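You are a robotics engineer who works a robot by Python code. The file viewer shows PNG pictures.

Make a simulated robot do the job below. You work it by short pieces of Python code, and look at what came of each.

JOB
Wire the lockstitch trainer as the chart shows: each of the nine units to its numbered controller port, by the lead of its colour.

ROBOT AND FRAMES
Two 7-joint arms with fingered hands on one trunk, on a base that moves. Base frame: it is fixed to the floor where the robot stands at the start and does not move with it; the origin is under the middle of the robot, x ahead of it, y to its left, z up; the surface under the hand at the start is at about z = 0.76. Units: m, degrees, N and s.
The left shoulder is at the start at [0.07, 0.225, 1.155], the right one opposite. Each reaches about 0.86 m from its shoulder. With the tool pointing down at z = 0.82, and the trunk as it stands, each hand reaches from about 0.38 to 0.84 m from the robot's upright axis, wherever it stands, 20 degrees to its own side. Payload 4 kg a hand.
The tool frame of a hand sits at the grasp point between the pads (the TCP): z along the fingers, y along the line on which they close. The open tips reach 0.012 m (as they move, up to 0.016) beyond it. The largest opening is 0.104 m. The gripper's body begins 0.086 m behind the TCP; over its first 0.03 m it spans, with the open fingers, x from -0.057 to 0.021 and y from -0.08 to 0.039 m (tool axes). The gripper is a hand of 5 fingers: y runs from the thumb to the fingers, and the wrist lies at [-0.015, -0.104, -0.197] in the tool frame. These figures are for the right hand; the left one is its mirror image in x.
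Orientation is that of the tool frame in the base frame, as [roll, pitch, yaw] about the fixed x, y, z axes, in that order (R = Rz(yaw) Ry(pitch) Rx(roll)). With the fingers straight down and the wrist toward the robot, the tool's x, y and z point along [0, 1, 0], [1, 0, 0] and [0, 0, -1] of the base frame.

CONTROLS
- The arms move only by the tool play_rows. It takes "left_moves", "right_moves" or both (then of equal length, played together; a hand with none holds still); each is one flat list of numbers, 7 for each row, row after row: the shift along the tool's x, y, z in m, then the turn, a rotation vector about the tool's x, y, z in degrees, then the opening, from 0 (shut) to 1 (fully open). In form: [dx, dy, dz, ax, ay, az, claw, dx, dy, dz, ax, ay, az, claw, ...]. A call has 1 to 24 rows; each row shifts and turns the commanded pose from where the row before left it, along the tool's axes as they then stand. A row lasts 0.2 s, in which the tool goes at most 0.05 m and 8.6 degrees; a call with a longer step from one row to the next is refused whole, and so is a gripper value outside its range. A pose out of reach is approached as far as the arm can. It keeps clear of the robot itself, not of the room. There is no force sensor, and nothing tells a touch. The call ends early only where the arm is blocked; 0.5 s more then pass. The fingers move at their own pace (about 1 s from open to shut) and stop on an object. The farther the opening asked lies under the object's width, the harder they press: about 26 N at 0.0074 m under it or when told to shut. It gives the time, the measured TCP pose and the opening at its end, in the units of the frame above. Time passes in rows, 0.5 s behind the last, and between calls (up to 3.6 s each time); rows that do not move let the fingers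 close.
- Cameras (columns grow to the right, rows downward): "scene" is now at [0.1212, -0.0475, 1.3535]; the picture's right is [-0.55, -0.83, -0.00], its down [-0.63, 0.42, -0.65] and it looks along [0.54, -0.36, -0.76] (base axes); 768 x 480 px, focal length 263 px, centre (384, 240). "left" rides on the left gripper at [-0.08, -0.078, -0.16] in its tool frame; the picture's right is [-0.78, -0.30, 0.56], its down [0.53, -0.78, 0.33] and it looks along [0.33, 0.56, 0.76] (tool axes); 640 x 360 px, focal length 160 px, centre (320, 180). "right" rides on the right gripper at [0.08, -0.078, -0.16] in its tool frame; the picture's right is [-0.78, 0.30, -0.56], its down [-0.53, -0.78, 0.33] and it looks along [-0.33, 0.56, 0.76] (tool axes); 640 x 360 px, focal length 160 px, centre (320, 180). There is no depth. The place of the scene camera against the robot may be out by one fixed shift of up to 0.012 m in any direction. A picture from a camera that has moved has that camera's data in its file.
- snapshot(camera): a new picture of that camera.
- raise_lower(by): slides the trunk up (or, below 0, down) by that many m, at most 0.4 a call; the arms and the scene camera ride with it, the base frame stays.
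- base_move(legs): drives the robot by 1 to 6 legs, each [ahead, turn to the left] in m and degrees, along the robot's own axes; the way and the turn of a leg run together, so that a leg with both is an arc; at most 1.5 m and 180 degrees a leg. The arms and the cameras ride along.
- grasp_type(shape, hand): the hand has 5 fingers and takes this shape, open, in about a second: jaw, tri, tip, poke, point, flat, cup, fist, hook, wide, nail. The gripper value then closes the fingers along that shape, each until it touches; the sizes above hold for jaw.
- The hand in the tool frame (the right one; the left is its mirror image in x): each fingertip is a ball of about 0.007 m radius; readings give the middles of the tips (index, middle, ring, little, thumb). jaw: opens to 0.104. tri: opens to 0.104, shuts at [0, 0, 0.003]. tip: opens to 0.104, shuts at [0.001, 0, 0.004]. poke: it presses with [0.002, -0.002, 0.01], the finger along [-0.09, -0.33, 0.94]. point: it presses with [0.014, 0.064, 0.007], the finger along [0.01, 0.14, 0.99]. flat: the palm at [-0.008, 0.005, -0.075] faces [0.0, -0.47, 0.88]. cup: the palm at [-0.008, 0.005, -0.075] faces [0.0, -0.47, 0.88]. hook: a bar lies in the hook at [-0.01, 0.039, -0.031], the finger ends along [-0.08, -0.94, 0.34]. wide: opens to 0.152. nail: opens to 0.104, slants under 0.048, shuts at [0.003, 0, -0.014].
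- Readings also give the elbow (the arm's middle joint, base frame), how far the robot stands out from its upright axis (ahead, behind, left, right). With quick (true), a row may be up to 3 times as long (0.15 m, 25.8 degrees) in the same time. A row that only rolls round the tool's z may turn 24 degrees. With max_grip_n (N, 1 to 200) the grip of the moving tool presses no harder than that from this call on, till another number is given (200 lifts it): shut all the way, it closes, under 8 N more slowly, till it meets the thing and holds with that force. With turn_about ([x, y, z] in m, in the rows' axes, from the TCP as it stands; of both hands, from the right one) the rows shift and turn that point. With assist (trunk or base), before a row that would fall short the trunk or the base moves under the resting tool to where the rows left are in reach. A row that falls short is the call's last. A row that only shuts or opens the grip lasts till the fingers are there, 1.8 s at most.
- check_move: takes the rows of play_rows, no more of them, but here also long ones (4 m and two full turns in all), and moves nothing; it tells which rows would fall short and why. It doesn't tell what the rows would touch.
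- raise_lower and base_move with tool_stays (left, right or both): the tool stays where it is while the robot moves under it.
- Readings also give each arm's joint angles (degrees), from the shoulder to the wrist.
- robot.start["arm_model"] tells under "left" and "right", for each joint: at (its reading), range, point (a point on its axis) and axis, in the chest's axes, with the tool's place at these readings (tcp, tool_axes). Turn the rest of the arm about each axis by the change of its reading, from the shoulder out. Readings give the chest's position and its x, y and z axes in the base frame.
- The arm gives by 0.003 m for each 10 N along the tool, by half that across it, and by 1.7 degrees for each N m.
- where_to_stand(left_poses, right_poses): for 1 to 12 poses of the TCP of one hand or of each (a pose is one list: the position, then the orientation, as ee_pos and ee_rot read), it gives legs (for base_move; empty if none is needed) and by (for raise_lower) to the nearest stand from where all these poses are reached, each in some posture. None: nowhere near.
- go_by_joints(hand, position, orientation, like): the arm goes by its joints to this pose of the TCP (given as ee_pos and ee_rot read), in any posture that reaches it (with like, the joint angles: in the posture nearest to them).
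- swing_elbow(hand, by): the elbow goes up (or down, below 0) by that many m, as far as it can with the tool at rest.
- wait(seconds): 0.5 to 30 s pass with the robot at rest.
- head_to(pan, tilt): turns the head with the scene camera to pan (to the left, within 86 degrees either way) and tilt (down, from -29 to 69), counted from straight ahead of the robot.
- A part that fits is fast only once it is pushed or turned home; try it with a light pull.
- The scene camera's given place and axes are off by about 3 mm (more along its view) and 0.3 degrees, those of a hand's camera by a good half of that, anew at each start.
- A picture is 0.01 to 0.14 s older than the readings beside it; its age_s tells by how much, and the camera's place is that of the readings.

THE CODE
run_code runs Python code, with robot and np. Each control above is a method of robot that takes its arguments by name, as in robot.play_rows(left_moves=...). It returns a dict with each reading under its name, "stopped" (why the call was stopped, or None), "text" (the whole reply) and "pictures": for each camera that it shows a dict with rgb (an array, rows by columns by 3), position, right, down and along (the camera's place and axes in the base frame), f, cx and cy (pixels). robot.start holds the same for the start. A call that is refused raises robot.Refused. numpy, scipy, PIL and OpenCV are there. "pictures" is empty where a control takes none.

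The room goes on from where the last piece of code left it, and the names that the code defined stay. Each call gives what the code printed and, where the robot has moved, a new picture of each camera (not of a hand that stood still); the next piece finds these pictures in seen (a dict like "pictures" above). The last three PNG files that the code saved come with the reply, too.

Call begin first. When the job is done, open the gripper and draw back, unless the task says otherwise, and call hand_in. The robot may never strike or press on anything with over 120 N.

Request:
begin()

```text
The code runs in /workdir/runs/start0.
clock: 0.0
left_ee_pos: [0.5715, -0.1003, 1.1696]
left_ee_rot: [-180.0, 0.0, 90.1]
left_grip_width: 0.1036
left_shape: jaw
left_fingertips: [[-0.006, 0.0577, 0.0035], [0.011, 0.0593, 0.0037], [0.0284, 0.06, 0.0005], [0.0425, 0.0573, -0.0193], [0.0006, -0.0593, 0.0017]]
left_joint angles: [115.5, -0.4, -86.3, 70.9, -102.1, 89.8, -109.0]
left_elbow: [0.3682, 0.2009, 1.2972]
right_ee_pos: [0.3388, -0.4952, 1.1588]
right_ee_rot: [179.9, 0.0, 90.0]
right_grip_width: 0.1038
right_shape: jaw
right_fingertips: [[0.0057, 0.0578, 0.0034], [-0.0117, 0.0584, 0.0044], [-0.0283, 0.059, -0.0007], [-0.0437, 0.0572, -0.0195], [0.0001, -0.059, 0.0019]]
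right_joint angles: [2.8, 75.1, 56.3, 113.2, 86.4, -114.1, 11.6]
right_elbow: [0.0847, -0.5479, 1.0878]
trunk travel left (down, up): [-0.65, 0.29]
robot x, y, heading: [0.002, -0.0037, -0.0]
stands out: [0.646, 0.27, 0.308, 0.61]
chest position: [-0.0002, -0.0007, 1.1548]
chest axes: [[1.0, 0.0, -0.0002], [0.0, 1.0, 0.0002], [0.0002, -0.0002, 1.0]]
head pan, tilt: [-33.6, 49.6]
at 0 s; pictures: scene, right, left
```

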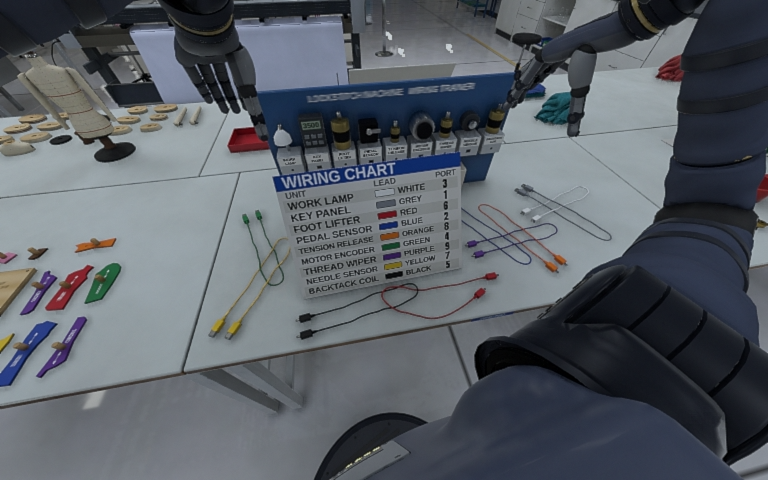

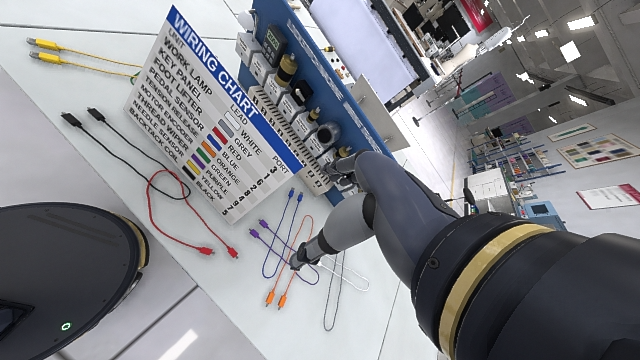

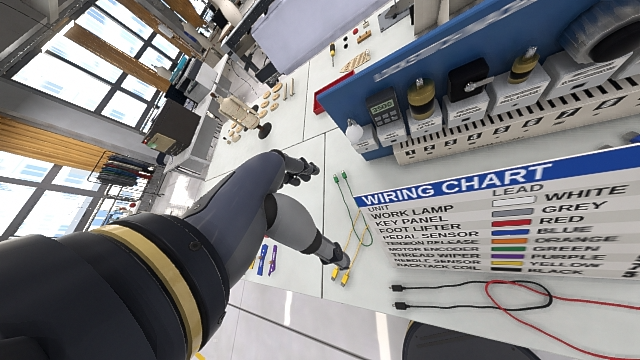

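```python
from PIL import Image
import cv2, json
print(robot.start.keys())
for k,v in robot.start.items():
    if k not in('pictures','text'): print(k, v)
P=robot.start['pictures']
for c,p in P.items():
    print(c,{k:v for k,v in p.items() if k!='rgb'})
def crop(p,box=None,s=3,name='a.png'):
    im=Image.fromarray(p['rgb'] if isinstance(p,dict) else p)
    if box: im=im.crop(box)
    im=im.resize((int(im.width*s),int(im.height*s)),Image.LANCZOS)
    im.save(name)
crop(P['scene'],(190,50,630,360),3.5,'a.png')
crop(P['left'],(300,0,640,360),4,'b.png')
crop(P['right'],(0,0,400,360),3.5,'c.png')
```

```text
dict_keys(['stopped', 'text', 'clock', 'left_ee_pos', 'left_ee_rot', 'left_grip_width', 'left_shape', 'left_fingertips', 'left_joint angles', 'left_elbow', 'right_ee_pos', 'right_ee_rot', 'right_grip_width', 'right_shape', 'right_fingertips', 'right_joint angles', 'right_elbow', 'trunk travel left (down, up)', 'robot x, y, heading', 'stands out', 'chest position', 'chest axes', 'head pan, tilt', 'pictures', 'arm_model'])
stopped None
clock 0.0
left_ee_pos [0.5715, -0.1003, 1.1696]
left_ee_rot [-180.0, 0.0, 90.1]
left_grip_width 0.1036
left_shape jaw
left_fingertips [[-0.006, 0.0577, 0.0035], [0.011, 0.0593, 0.0037], [0.0284, 0.06, 0.0005], [0.0425, 0.0573, -0.0193], [0.0006, -0.0593, 0.0017]]
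left_joint angles [115.5, -0.4, -86.3, 70.9, -102.1, 89.8, -109.0]
left_elbow [0.3682, 0.2009, 1.2972]
right_ee_pos [0.3388, -0.4952, 1.1588]
right_ee_rot [179.9, 0.0, 90.0]
right_grip_width 0.1038
right_shape jaw
right_fingertips [[0.0057, 0.0578, 0.0034], [-0.0117, 0.0584, 0.0044], [-0.0283, 0.059, -0.0007], [-0.0437, 0.0572, -0.0195], [0.0001, -0.059, 0.0019]]
right_joint angles [2.8, 75.1, 56.3, 113.2, 86.4, -114.1, 11.6]
right_elbow [0.0847, -0.5479, 1.0878]
trunk travel left (down, up) [-0.65, 0.29]
robot x, y, heading [0.002, -0.0037, -0.0]
stands out [0.646, 0.27, 0.308, 0.61]
chest position [-0.0002, -0.0007, 1.1548]
chest axes [[1.0, 0.0, -0.0002], [0.0, 1.0, 0.0002], [0.0002, -0.0002, 1.0]]
head pan, tilt [-33.6, 49.6]
arm_model {'left': {'at': [115.51, -0.44, -86.28, 70.91, -102.1, 89.8, -108.99], 'range': [[-66.0, 170.0], [-23.0, 147.0], [-147.0, 147.0], [2.0, 144.0], [-164.0, 164.0], [-115.0, 115.0], [-172.0, 172.0]], 'point': [[0.0698, 0.1553, 0.0], [0.0698, 0.2253, 0.0], [0.1592, 0.2245, 0.0427], [0.3669, 0.2028, 0.1433], [0.4102, 0.1154, 0.1703], [0.4655, -0.0839, 0.211], [0.4986, -0.0839, 0.1671]], 'axis': [[0.0, -1.0, 0.0002], [-0.4308, 0.0002, 0.9024], [-0.9024, 0.0075, -0.4308], [0.4295, -0.065, -0.9007], [-0.2623, 0.9454, -0.1933], [0.755, 0.3258, 0.5691], [-0.6019, -0.0001, 0.7986]], 'slides': [False, False, False, False, False, False, False], 'tcp': [0.57, -0.0989, 0.0138], 'tool_axes': [[-0.0005, 1.0, -0.0002], [1.0, 0.0005, 0.0001], [0.0001, -0.0002, -1.0]]}, 'right': {'at': [2.83, 75.07, 56.29, 113.22, 86.44, -114.12, 11.63], 'range': [[-66.0, 170.0], [-23.0, 147.0], [-147.0, 147.0], [2.0, 144.0], [-164.0, 164.0], [-115.0, 115.0], [-172.0, 172.0]], 'point': [[0.0698, -0.1547, 0.0001], [0.0698, -0.2247, 0.0001], [0.0711, -0.3204, -0.0253], [0.0843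, -0.5479, -0.0681], [0.135, -0.5491, 0.0194], [0.2336, -0.5102, 0.2017], [0.2667, -0.5103, 0.1577]], 'axis': [[0.0, -1.0, 0.0002], [-0.9988, 0.0, -0.0495], [0.0127, -0.9663, -0.2571], [-0.8574, -0.1429, 0.4945], [0.4679, 0.1842, 0.8644], [0.161, -0.9794, 0.1215], [0.6019, -0.0002, -0.7986]], 'slides': [False, False, False, False, False, False, False], 'tcp': [0.3381, -0.4953, 0.0044], 'tool_axes': [[0.0, 1.0, -0.0002], [1.0, 0.0, 0.0001], [0.0001, -0.0002, -1.0]]}}
scene {'position': array([ 0.1212, -0.0475,  1.3535]), 'right': array([-5.533e-01, -8.330e-01, -1.000e-04]), 'down': array([-0.6341,  0.4213, -0.6484]), 'along': array([ 0.5402, -0.3587, -0.7613]), 'f': 263.1, 'cx': 384.0, 'cy': 240.0, 'age_s': 0.033}
right {'position': array([ 0.2614, -0.4159,  1.3204]), 'right': array([ 0.2982, -0.7752,  0.5568]), 'down': array([-0.7764, -0.5363, -0.331 ]), 'along': array([ 0.5553, -0.3336, -0.7618]), 'f': 159.9, 'cx': 320.0, 'cy': 180.0, 'age_s': 0.024}
left {'position': array([ 0.4928, -0.1784,  1.3299]), 'right': array([-0.2959, -0.7768, -0.5559]), 'down': array([-0.7776,  0.5338, -0.3321]), 'along': array([ 0.5547,  0.3341, -0.7621]), 'f': 159.9, 'cx': 320.0, 'cy': 180.0, 'age_s': 0.018}
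at 0 s; pictures: a.png, b.png, c.png
```

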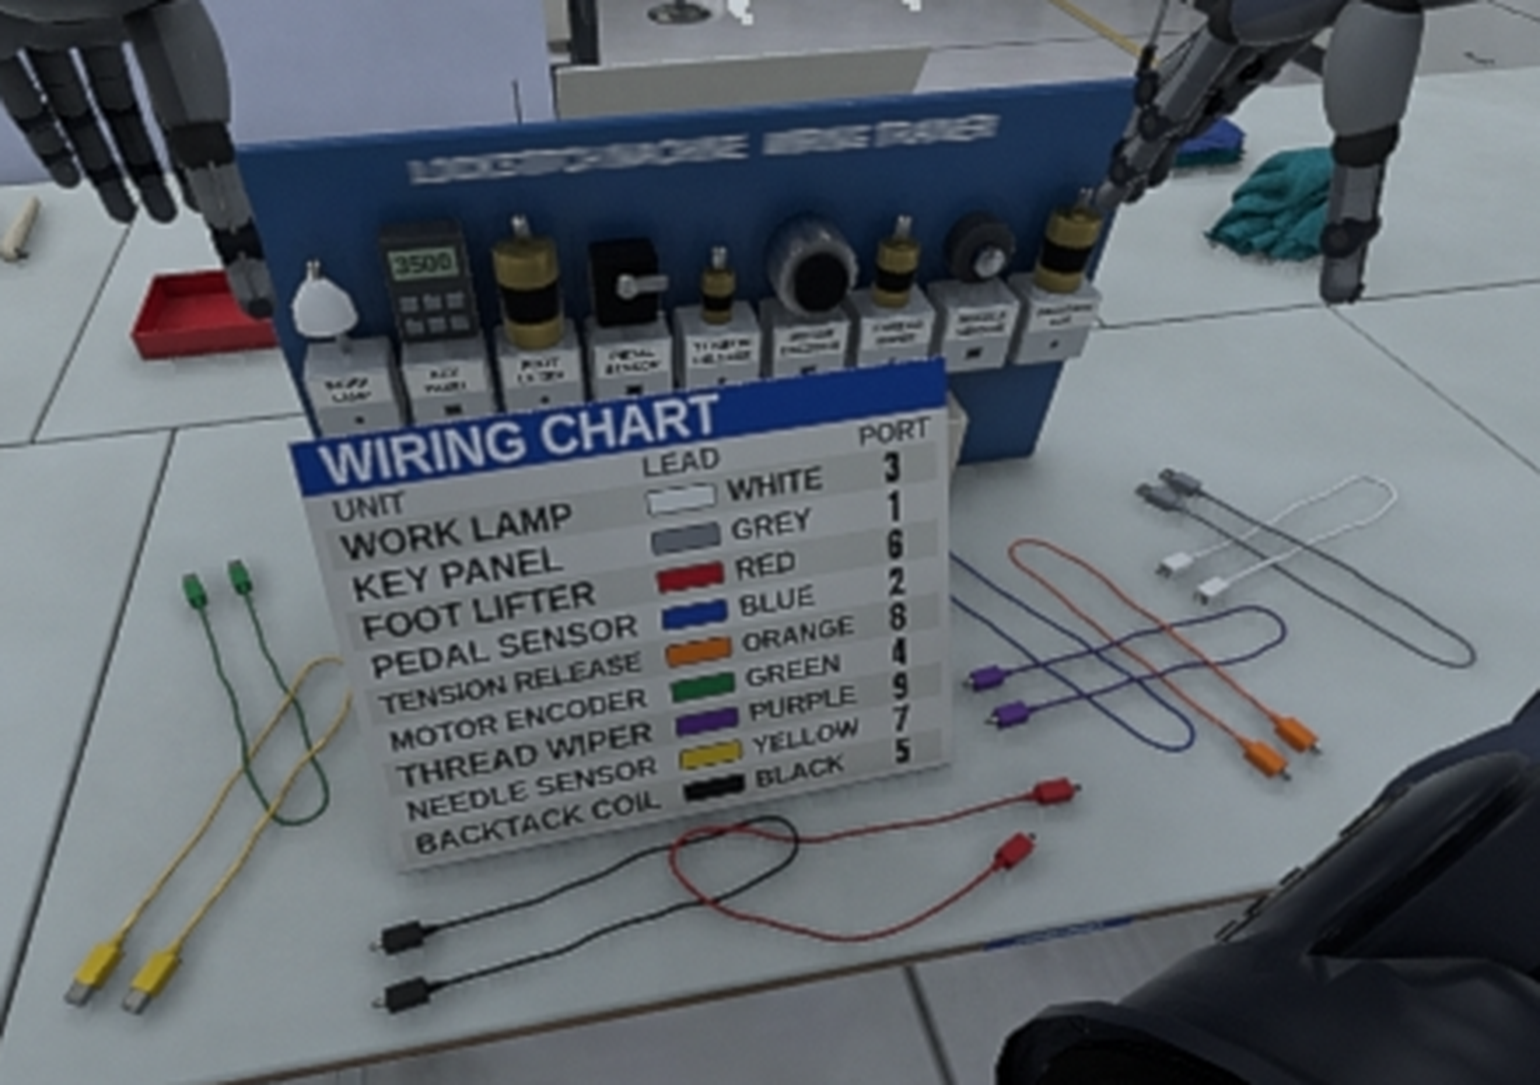

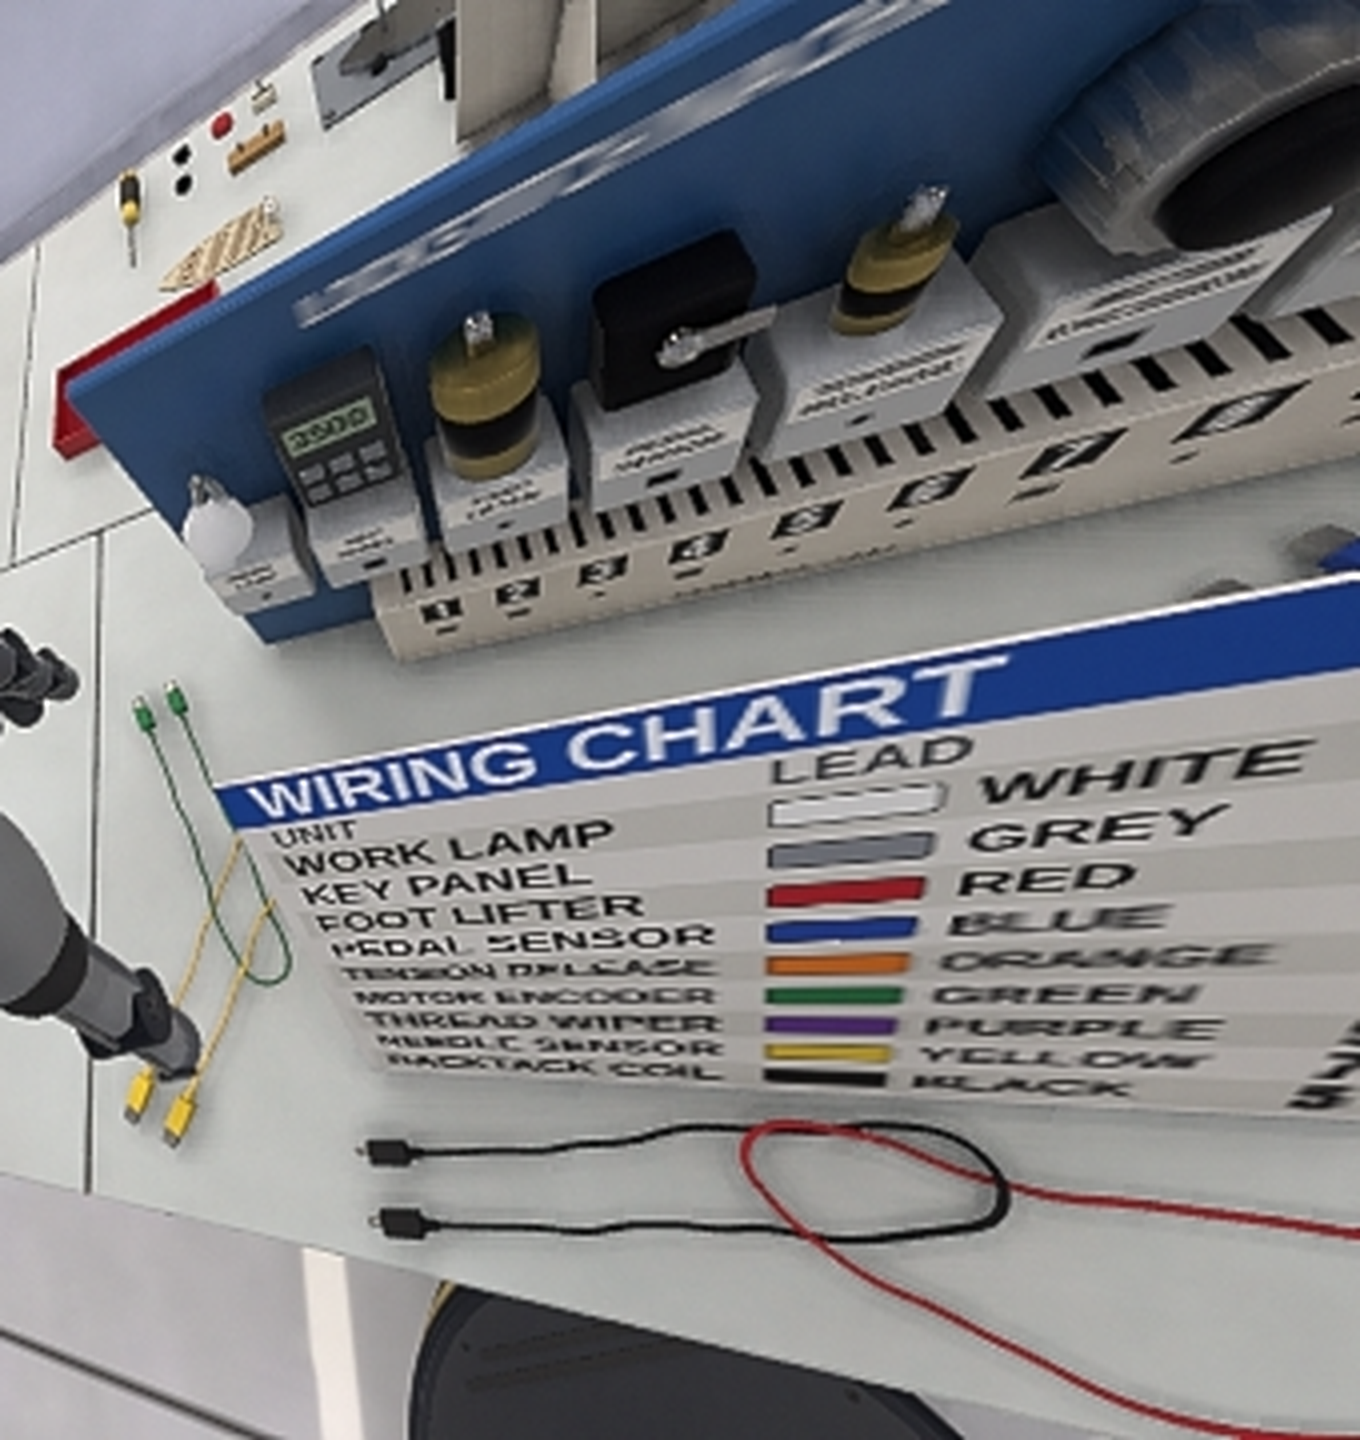

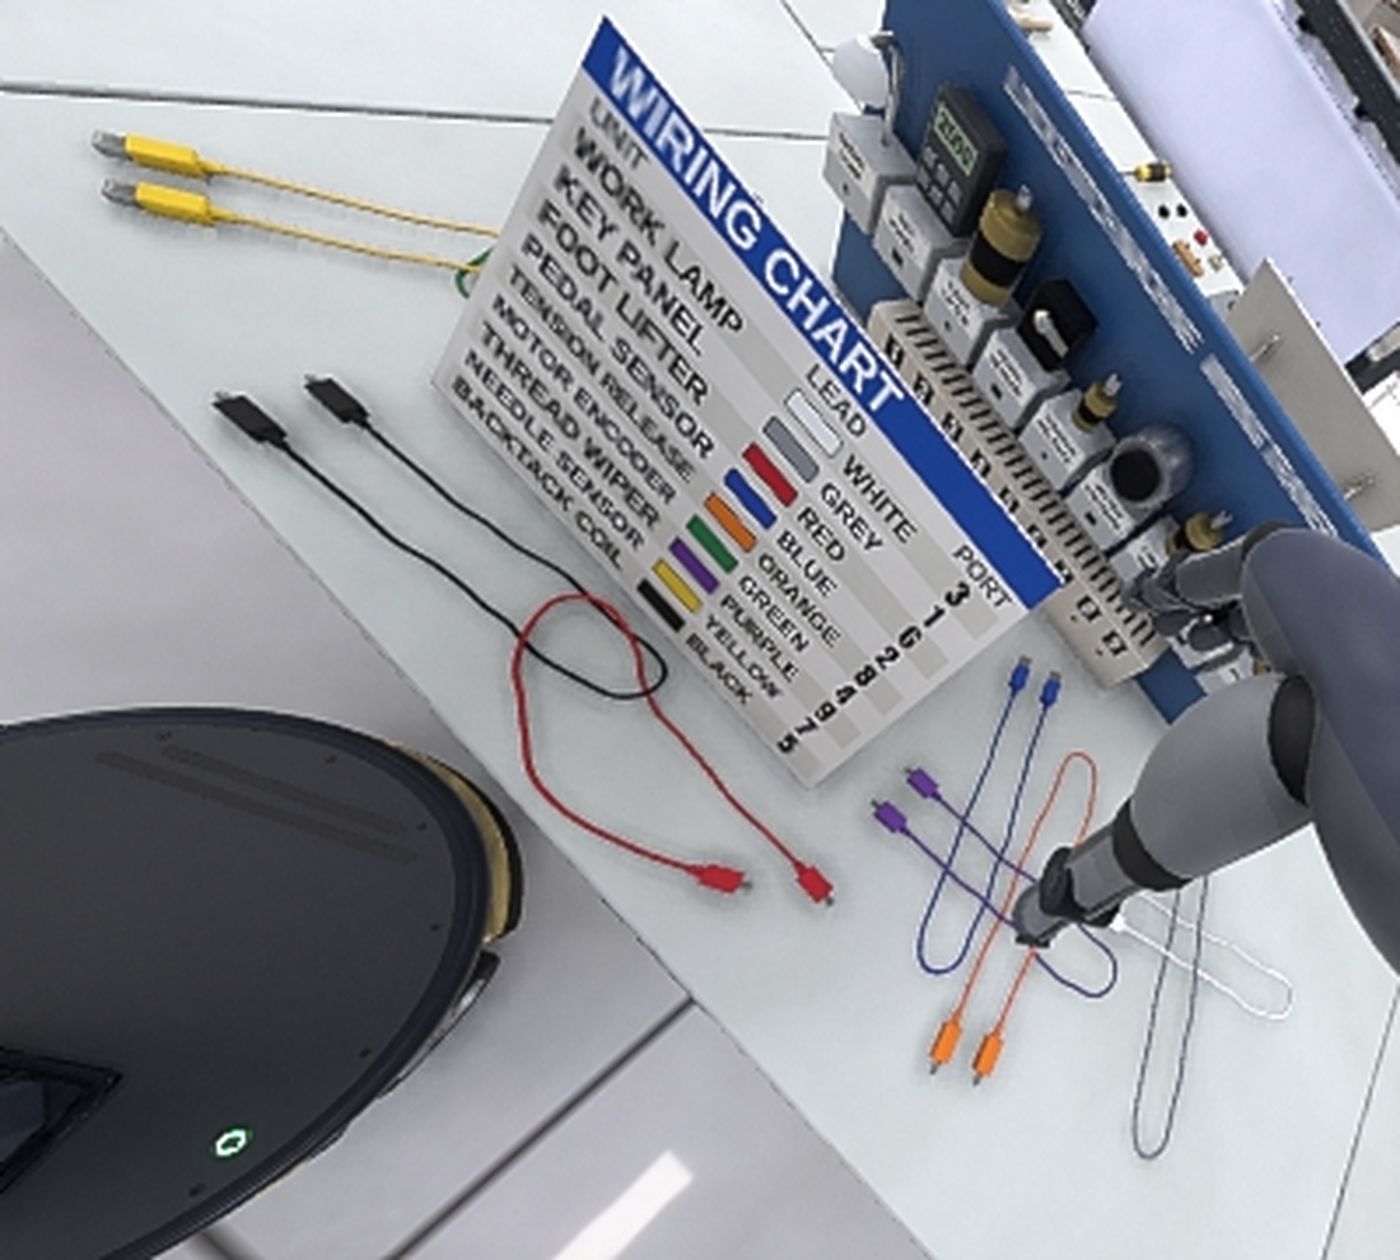

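```python
import time
from scipy.spatial.transform import Rotation as Rot
np.set_printoptions(precision=4,suppress=True,linewidth=160)
def ray(p,u,v):
    d=np.array(p['along'])+np.array(p['right'])*(u-p['cx'])/p['f']+np.array(p['down'])*(v-p['cy'])/p['f']
    return np.array(p['position'],float),d/np.linalg.norm(d)
def onz(p,u,v,z=0.76):
    o,d=ray(p,u,v); return o+d*(z-o[2])/d[2]
def onplane(p,u,v,p0,n):
    o,d=ray(p,u,v); return o+d*np.dot(np.array(p0)-o,n)/np.dot(d,n)
def proj(p,X):
    d=np.array(X)-np.array(p['position']); z=d@np.array(p['along'])
    return np.stack([p['cx']+p['f']*(d@np.array(p['right']))/z,p['cy']+p['f']*(d@np.array(p['down']))/z],-1)
def tri(obs):
    A=np.zeros((3,3));b=np.zeros(3)
    for p,u,v in obs:
        o,d=ray(p,u,v);M=np.eye(3)-np.outer(d,d);A+=M;b+=M@o
    X=np.linalg.solve(A,b)
    return X,[np.round(proj(p,X)-[u,v],1).tolist() for p,u,v in obs]
S,L,Rr=P['scene'],P['left'],P['right']
s=lambda x,y:(S,190+x/3.5,50+y/3.5)
l=lambda x,y:(L,300+x/4,y/4)
r=lambda x,y:(Rr,x/3.5,y/3.5)
print('chart TL',tri([s(290,443),l(215,783),r(605,15)]))
print('chart TR',tri([s(944,357),r(1063,578)]))
print('chart BL',tri([s(400,870),r(432,382)]))
print('chart BR',tri([s(950,765),r(808,787)]))
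print('panel TL',tri([s(238,147),l(70,385)]))
print('lamp sock',tri([s(360,419),l(267,595),r(847,190)]))
print('black1',tri([s(403,937),l(388,1151),r(338,398)]))
print('black2',tri([s(407,996),l(403,1222),r(250,418)]))
print('red1',tri([s(1053,792),r(813,883)]))
print('ctrl BR',onz(*r(1110,685)), 'ctrl BL',onz(*l(400,660)))
print('panel BR',onz(*s(1033,457)),onz(*r(1170,722)),'BL',onz(*l(268,643)))
print('table edge',onz(*s(230,1080)),onz(*s(1280,893)))
for n,xy in dict(y1=(98,965),y2=(155,972),g1=(195,590),g2=(240,577),p1=(985,678),p2=(1012,714),o1=(1265,758),o2=(1297,733),w1=(1175,563),w2=(1212,588),gr1=(1160,497),gr2=(1183,482)).items():
    print(n,onz(*s(*xy),0.765))
print('blue',onz(*r(1018,678)),onz(*r(1050,692)))
```

```text
chart TL (array([ 0.6286, -0.1046,  1.0254]), [[-1.5, -0.9], [0.8, 1.1], [1.4, 1.3]])
chart TR (array([ 0.4808, -0.4925,  1.0267]), [[-0.7, -0.9], [-0.4, 1.0]])
chart BL (array([ 0.4851, -0.0554,  0.7731]), [[-0.2, -0.2], [-0.0, 0.2]])
chart BR (array([ 0.341 , -0.4412,  0.766 ]), [[-0.6, -0.4], [-0.2, 0.7]])
panel TL (array([ 0.8342, -0.1612,  1.1173]), [[-4.2, -2.6], [4.2, 0.6]])
lamp sock (array([ 0.7825, -0.1787,  0.9249]), [[-1.2, -0.5], [0.8, 0.3], [0.3, 0.4]])
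black1 (array([ 0.4415, -0.0362,  0.7697]), [[-1.2, -0.4], [0.5, 0.5], [0.7, 0.7]])
black2 (array([ 0.4029, -0.0231,  0.7685]), [[-1.0, -0.3], [0.4, 0.7], [1.1, 0.7]])
red1 (array([ 0.2786, -0.4844,  0.771 ]), [[-0.5, -0.3], [-0.1, 0.5]])
ctrl BR [ 0.5914 -0.6754  0.76  ] ctrl BL [ 0.7637 -0.2375  0.76  ]
panel BR [ 0.5756 -0.7947  0.76  ] [ 0.5936 -0.7749  0.76  ] BL [ 0.8541 -0.1517  0.76  ]
table edge [0.4165 0.0862 0.76  ] [ 0.1354 -0.5613  0.76  ]
y1 [0.5344 0.1365 0.765 ]
y2 [0.5087 0.1065 0.765 ]
g1 [ 0.8544 -0.0103  0.765 ]
g2 [ 0.8488 -0.0491  0.765 ]
p1 [ 0.3865 -0.5284  0.765 ]
p2 [ 0.3478 -0.5189  0.765 ]
o1 [ 0.2095 -0.6498  0.765 ]
o2 [ 0.21   -0.6923  0.765 ]
w1 [ 0.3878 -0.7764  0.765 ]
w2 [ 0.3484 -0.7766  0.765 ]
gr1 [ 0.4569 -0.8443  0.765 ]
gr2 [ 0.4593 -0.8834  0.765 ]
blue [ 0.5344 -0.5657  0.76  ] [ 0.5403 -0.607   0.76  ]
at 0 s; pictures: none, as the robot has not moved
```

```python
ST=dict(robot.start)
def upd(r):
    for k,v in r.items():
        if k not in('pictures','text'): ST[k]=v
    if r.get('stopped'): print('STOPPED:',r['stopped'])
    return r
def pose(h):
    return np.array(ST[h+'_ee_pos'],float),Rot.from_euler('xyz',ST[h+'_ee_rot'],degrees=True).as_matrix()
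def eul(R): return Rot.from_matrix(R).as_euler('xyz',degrees=True).tolist()
def snap(c):
    r=robot.snapshot(camera=c); upd(r); return r['pictures'][c]
r=upd(robot.head_to(pan=20,tilt=40)); print(r['text']); print(r['pictures'].keys())
p1=snap('scene')
r=upd(robot.head_to(pan=-60,tilt=40))
p2=snap('scene')
crop(p1,None,2,'a.png');crop(p2,None,2,'b.png')
r=upd(robot.head_to(pan=-22,tilt=40))
```

```text
clock: 1.6
left_ee_pos: [0.5714, -0.1003, 1.1696]
left_ee_rot: [-180.0, 0.0, 90.1]
left_grip_width: 0.1036
left_shape: jaw
left_fingertips: [[-0.006, 0.0577, 0.0035], [0.011, 0.0593, 0.0037], [0.0284, 0.06, 0.0005], [0.0425, 0.0573, -0.0193], [0.0006, -0.0593, 0.0017]]
left_joint angles: [115.5, -0.4, -86.3, 70.9, -102.1, 89.8, -109.0]
left_elbow: [0.3682, 0.2009, 1.2972]
right_ee_pos: [0.3388, -0.4953, 1.1587]
right_ee_rot: [179.9, 0.0, 90.0]
right_grip_width: 0.1038
right_shape: jaw
right_fingertips: [[0.0057, 0.0578, 0.0034], [-0.0117, 0.0584, 0.0044], [-0.0283, 0.059, -0.0007], [-0.0437, 0.0572, -0.0195], [0.0001, -0.059, 0.0019]]
right_joint angles: [2.8, 75.1, 56.3, 113.2, 86.4, -114.1, 11.6]
right_elbow: [0.0847, -0.5479, 1.0878]
trunk travel left (down, up): [-0.65, 0.29]
robot x, y, heading: [0.002, -0.0037, -0.0]
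stands out: [0.646, 0.27, 0.308, 0.61]
chest position: [-0.0002, -0.0007, 1.1548]
chest axes: [[1.0, 0.0, -0.0001], [0.0, 1.0, 0.0002], [0.0001, -0.0002, 1.0]]
head pan, tilt: [20.0, 39.9]
dict_keys([])
at 5 s; pictures: scene, a.png, b.png
```

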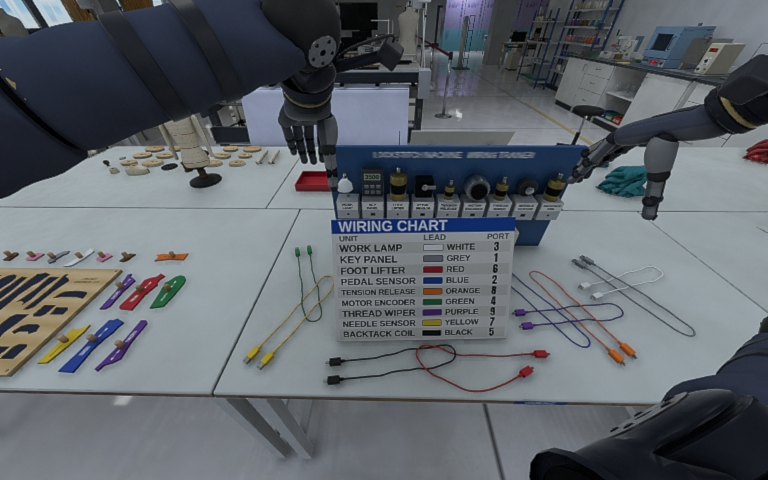

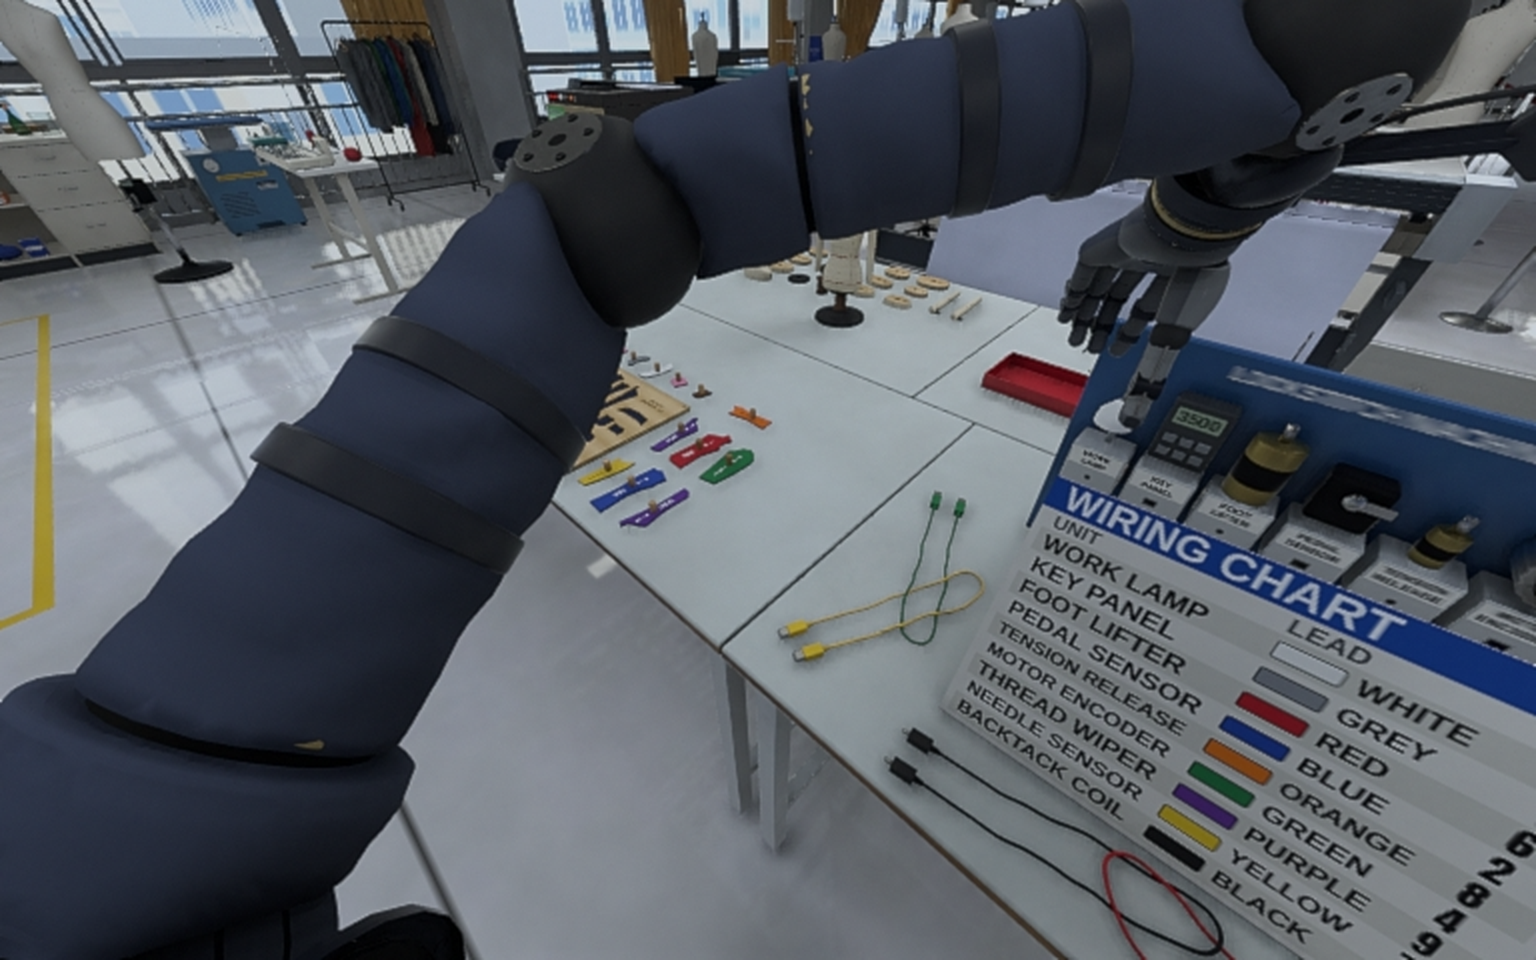

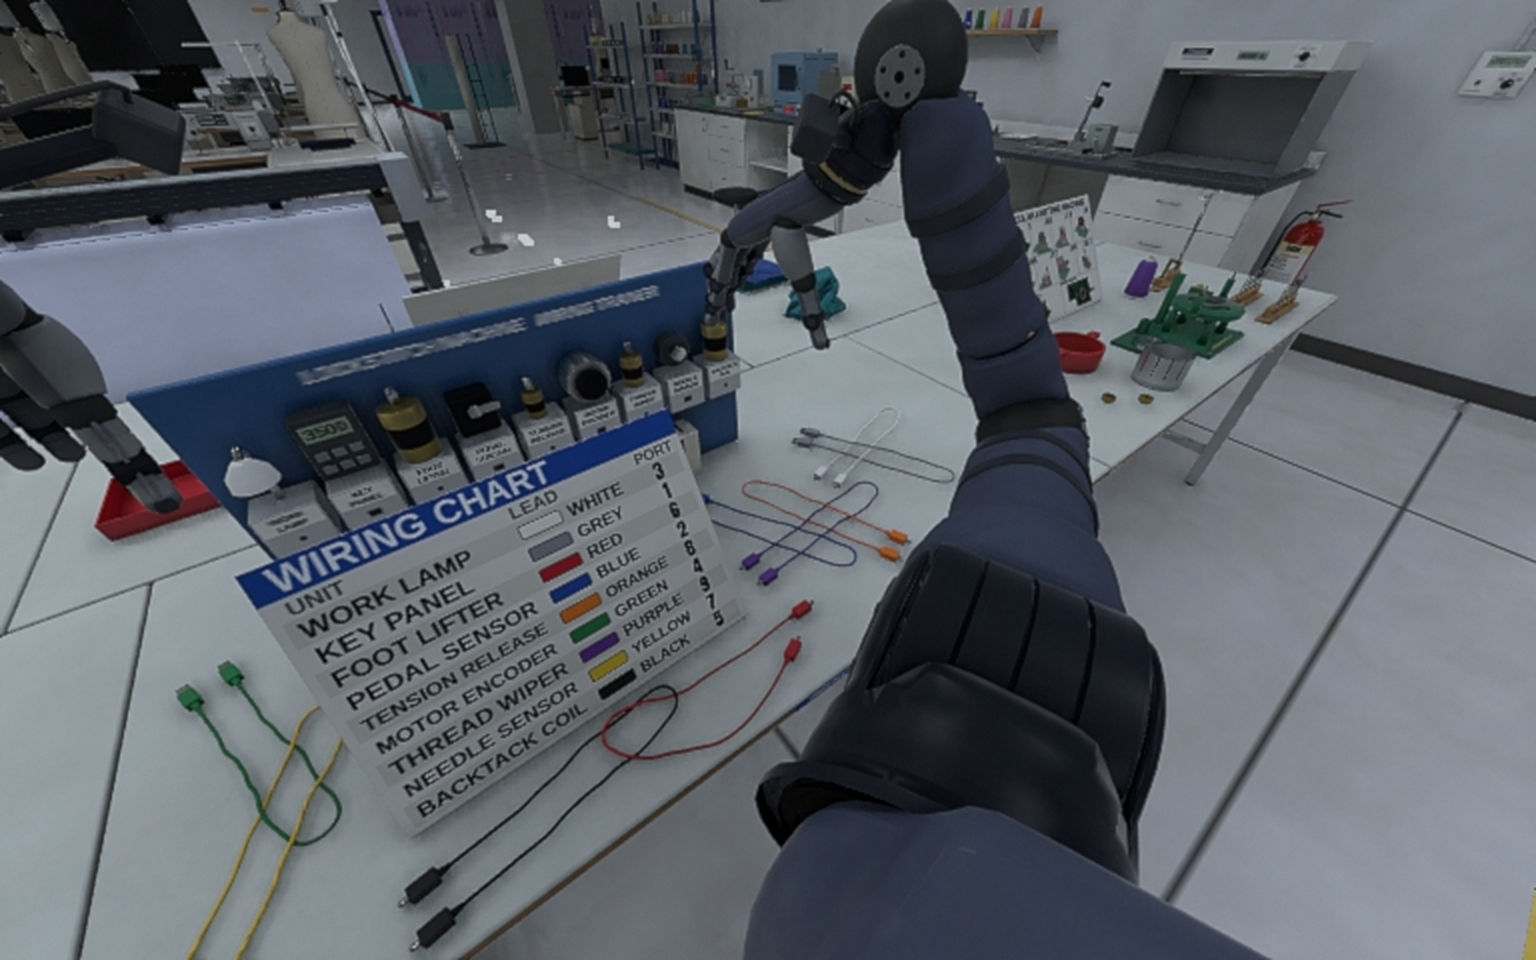

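```python
def Rz(a): return Rot.from_euler('z',a,degrees=True).as_matrix()
def Ry(a): return Rot.from_euler('y',a,degrees=True).as_matrix()
def Rx(a): return Rot.from_euler('x',a,degrees=True).as_matrix()
R0=np.array([[0,1,0],[1,0,0],[0,0,-1.]])
def Rdown(yaw): return Rz(yaw)@R0   # yaw = heading of tool y
GR={'left':1.0,'right':1.0}
def mkrows(p0,Ra,wps,g,step=0.035,astep=7.0):
    rows=[];p=np.array(p0,float);R=Ra.copy()
    for (p1,R1) in wps:
        p1=np.array(p1,float)
        rv=Rot.from_matrix(R.T@R1).as_rotvec()
        n=max(1,int(np.ceil(max(np.linalg.norm(p1-p)/step,np.degrees(np.linalg.norm(rv))/astep)-1e-9)))
        dR=Rot.from_rotvec(rv/n).as_matrix();dp=(p1-p)/n
        for i in range(n):
            rows.append(list(R.T@dp)+list(np.degrees(rv/n))+[g]); R=R@dR
        p=p1
    return rows
LAST={}
def play(h,rows,**kw):
    r=None
    for i in range(0,len(rows),24):
        r=upd(robot.play_rows(**{h+'_moves':[float(x) for row in rows[i:i+24] for x in row]},**kw))
        LAST['r']=r
        if r.get('stopped'): break
    return r
def path(h,wps,g=None,step=0.035,astep=7.0,quiet=False,**kw):
    if g is not None: GR[h]=g
    p,R=pose(h)
    w=[];Rp=R;pp=p
    for a,b in wps:
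        pp=pp if a is None else np.array(a,float); Rp=Rp if b is None else b; w.append((pp,Rp))
    r=play(h,mkrows(p,R,w,GR[h],step,astep),**kw)
    p,R=pose(h)
    e=p-w[-1][0];ea=np.degrees(np.linalg.norm(Rot.from_matrix(R.T@w[-1][1]).as_rotvec()))
    if not quiet or np.linalg.norm(e)>0.004: print(h,'at',p,'err mm',np.round(e*1000,1),'deg %.1f'%ea,'w',ST[h+'_grip_width'],'q',ST[h+'_joint angles'])
    return r
def move(h,p=None,R=None,**kw): return path(h,[(p,R)],**kw)
def check(h,wps):
    p,R=pose(h)
    rows=mkrows(p,R,wps,GR[h],10,170)
    r=robot.check_move(**{h+'_moves':[float(x) for row in rows for x in row]})
    return r['text']
print(check('left',[([0.60,0.18,1.15],Rdown(-20)),([0.68,0.15,0.98],Rdown(-80))]))
```

```text
left hand would fall short: row 2 (row 2: joint 7 at its end (1 is at the shoulder); short by 0.137 m and 43.0 degrees; another posture of the arm reaches the last pose; with assist the robot looks for a place from which the rows are in reach)
left fingertips at the last pose, as now bent (base frame): [[0.683, 0.093, 0.976], [0.7, 0.095, 0.975], [0.717, 0.097, 0.979], [0.731, 0.102, 0.998], [0.669, 0.209, 0.977]]
at 5 s; pictures: scene
```

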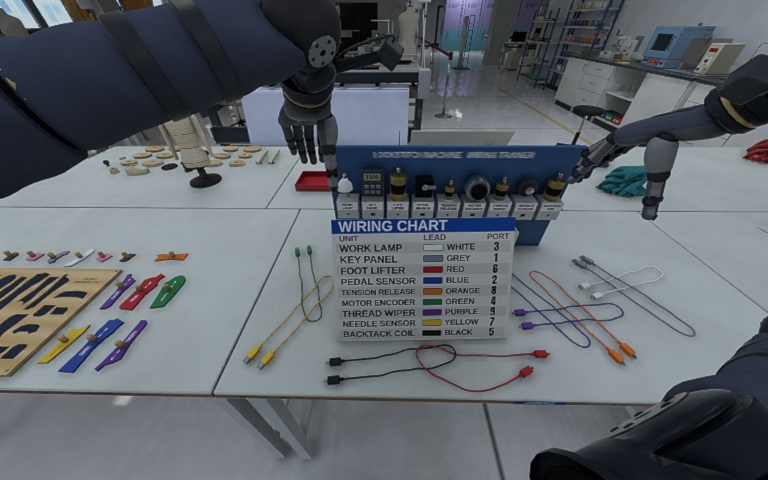

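```python
from scipy.optimize import least_squares
AM=robot.start['arm_model']
def rotax(a,t):
    a=np.array(a);a=a/np.linalg.norm(a);K=np.array([[0,-a[2],a[1]],[a[2],0,-a[0]],[-a[1],a[0],0]])
    return np.eye(3)+np.sin(t)*K+(1-np.cos(t))*K@K
def fk_chest(h,q):
    m=AM[h];R=np.eye(3);t=np.zeros(3);pts=[];axs=[]
    for i in range(7):
        p=np.array(m['point'][i]);pts.append(R@p+t);axs.append(R@np.array(m['axis'][i]))
        Ri=rotax(m['axis'][i],np.radians(q[i]-m['at'][i]))
        t=R@(p-Ri@p)+t;R=R@Ri
    return R@np.array(m['tcp'])+t,R@np.array(m['tool_axes']).T,np.array(pts),np.array(axs)
def chest():
    return np.array(ST['chest position']),np.array(ST['chest axes']).T
def fk(h,q,ch=None):
    c,C=ch or chest();p,R,pts,ax=fk_chest(h,q)
    return C@p+c,C@R,pts@C.T+c
def ik(h,p,R,q0,ch=None,it=60):
    c,C=ch or chest();pt=C.T@(np.array(p)-c);Rt=C.T@R
    rg=np.array(AM[h]['range']);q=np.array(q0,float)
    for k in range(it):
        pp,RR,pts,ax=fk_chest(h,q)
        e=np.r_[pt-pp,0.3*Rot.from_matrix(Rt@RR.T).as_rotvec()]
        if np.linalg.norm(e)<1e-4: break
        J=np.vstack([np.cross(ax,pp-pts).T,0.3*ax.T])
        dq=J.T@np.linalg.solve(J@J.T+1e-3*np.eye(6),e)
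        dq=np.degrees(dq);m=np.abs(dq).max()
        if m>20:dq*=20/m
        q=np.clip(q+dq,rg[:,0]+2,rg[:,1]-2)
    return q,np.linalg.norm(e)
def margin(h,q):
    rg=np.array(AM[h]['range']);return np.minimum(q-rg[:,0],rg[:,1]-q)
def ikall(h,p,R,ch=None,n=30,seed=0):
    rng=np.random.default_rng(seed);rg=np.array(AM[h]['range']);out=[]
    for i in range(n):
        q,e=ik(h,p,R,rng.uniform(rg[:,0],rg[:,1])*0.8,ch)
        if e<1e-3: out.append(q)
    out.sort(key=lambda q:-margin(h,q).min())
    return out
for h in('left','right'):
    print(fk(h,ST[h+'_joint angles'])[0],ST[h+'_ee_pos'])
    p,R,pts,ax=fk_chest(h,np.zeros(7));print(p,R,pts,ax,sep='\n')
for q in ikall('left',[0.68,0.15,0.98],Rdown(-80)): print(np.round(q),margin('left',q).min().round(),fk('left',q)[2][3])
```

```text
[ 0.5701 -0.0992  1.1684] [0.5714, -0.1003, 1.1696]
[ 0.0348  0.2102 -0.8604]
[[-0.0002  0.7988 -0.6016]
 [ 1.      0.0002 -0.0001]
 [ 0.     -0.6016 -0.7988]]
[[ 0.0698  0.1553  0.    ]
 [ 0.0698  0.2253 -0.    ]
 [ 0.0698  0.2252 -0.0991]
 [ 0.0899  0.2252 -0.33  ]
 [ 0.0699  0.2252 -0.4292]
 [ 0.07    0.2253 -0.64  ]
 [ 0.07    0.2252 -0.695 ]]
[[ 0.     -1.      0.0002]
 [ 1.      0.      0.0002]
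 [-0.0002  0.0001  1.    ]
 [-0.0001 -1.      0.0001]
 [-0.0001  0.0001  1.    ]
 [ 0.0001 -1.      0.    ]
 [-0.0002  0.      1.    ]]
[ 0.338  -0.4962  1.1591] [0.3388, -0.4953, 1.1587]
[ 0.0346 -0.2099 -0.8604]
[[ 0.0001  0.7987 -0.6018]
 [ 1.     -0.0002 -0.0001]
 [-0.0002 -0.6018 -0.7987]]
[[ 0.0698 -0.1547  0.0001]
 [ 0.0698 -0.2247  0.0001]
 [ 0.0699 -0.2248 -0.0989]
 [ 0.0898 -0.2248 -0.3299]
 [ 0.0698 -0.2248 -0.4291]
 [ 0.0699 -0.2248 -0.6399]
 [ 0.0699 -0.2249 -0.695 ]]
[[ 0.     -1.      0.0002]
 [-1.      0.     -0.0001]
 [ 0.0001 -0.0002 -1.    ]
 [ 0.     -1.      0.0002]
 [ 0.0001 -0.0001 -1.    ]
 [-0.0001 -1.      0.0002]
 [ 0.     -0.0002 -1.    ]]
[ 92.  24. -91.  44. -56.  74. 116.] 41.0 [0.3784 0.3421 1.1679]
[ 86.  23. -72.  44. -73.  80. 119.] 35.0 [0.3797 0.3378 1.137 ]
[ 76.  17. -40.  44.  79. -92. -61.] 23.0 [0.3829 0.3093 1.0915]
[  73.   13.  -28.   44. -112.   96.  118.] 19.0 [0.3842 0.2921 1.0788]
[ 73.  13. -27.  44.  67. -97. -62.] 18.0 [0.3844 0.2901 1.0778]
[  72.   10.  -18.   44.   58. -100.  -64.] 15.0 [0.3854 0.2751 1.0708]
[  71.    8.  -13.   44. -127.  101.  115.] 14.0 [0.3858 0.2671 1.0683]
[  71.    8.  -12.   44.   52. -102.  -65.] 13.0 [0.386  0.2651 1.068 ]
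[107. -12. 137.  44.  83.  84.  74.] 10.0 [0.3845 0.1691 1.2388]
[  71.    4.   -3.   44. -138.  105.  112.] 10.0 [0.387  0.2479 1.0651]
[103. -16. 120.  44.  98.  91.  74.] 7.0 [0.3863 0.1522 1.216 ]
[ 100.  -17.  112.   44.  -75.  -94. -105.] 6.0 [0.3871 0.1458 1.203 ]
[  73.   -6.   24.   44.   13. -110.  -78.] 5.0 [0.3892 0.1983 1.0743]
[ 88. -18.  78.  44. 136. 104.  81.] 5.0 [0.3894 0.1413 1.147 ]
[ 92. -18.  89.  44. 127. 101.  79.] 5.0 [0.3889 0.1393 1.1641]
[ 109.   16. -144.   44.   -2.   65.   98.] 3.0 [0.3775 0.3039 1.2457]
[ 109.  -10.  145.   44. -105.  -81. -105.] 2.0 [0.3836 0.1809 1.2486]
at 5 s; pictures: none, as the robot has not moved
```

```python
move('left',[0.55,0.25,1.2],Rdown(0))
r=upd(robot.go_by_joints(hand='left',position=[0.6,0.25,1.15],orientation=eul(Rdown(-70)),like=[92,24,-91,60,-56,74,116]))
print(ST['left_joint angles'])
move('left',[0.68,0.15,0.98],Rdown(-80))
```

```text
left at [0.55   0.2508 1.1995] err mm [ 0.   0.8 -0.5] deg 0.1 w 0.1035 q [115.8, 52.2, -80.5, 98.5, -96.6, 91.6, -134.4]
[106.7, 44.9, -82.7, 66.0, -60.2, 85.9, 136.9]
left at [0.6799 0.1513 0.9785] err mm [-0.1  1.3 -1.5] deg 0.3 w 0.1035 q [89.7, 24.6, -84.1, 44.9, -62.0, 75.4, 117.0]
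at 15 s; pictures: scene, left
```

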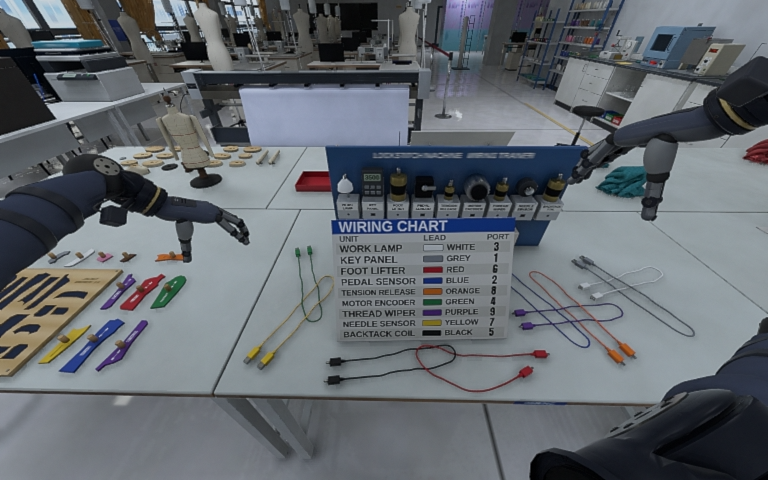

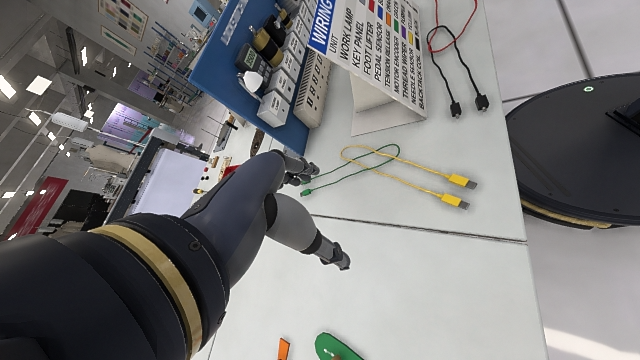

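```python
pa=seen['left'];crop(pa,(230,0,500,220),5,'a.png')
move('left',[0.70,0.05,0.90],Rdown(-100)@Rx(-25))
pb=snap('left');crop(pb,None,2.4,'b.png')
```

```text
left at [0.6908 0.0981 0.9395] err mm [-9.2 48.1 39.5] deg 15.6 w 0.1035 q [85.1, 4.5, -75.5, 6.2, -54.9, 87.7, 89.0]
at 17 s; pictures: scene, left, a.png, b.png
```

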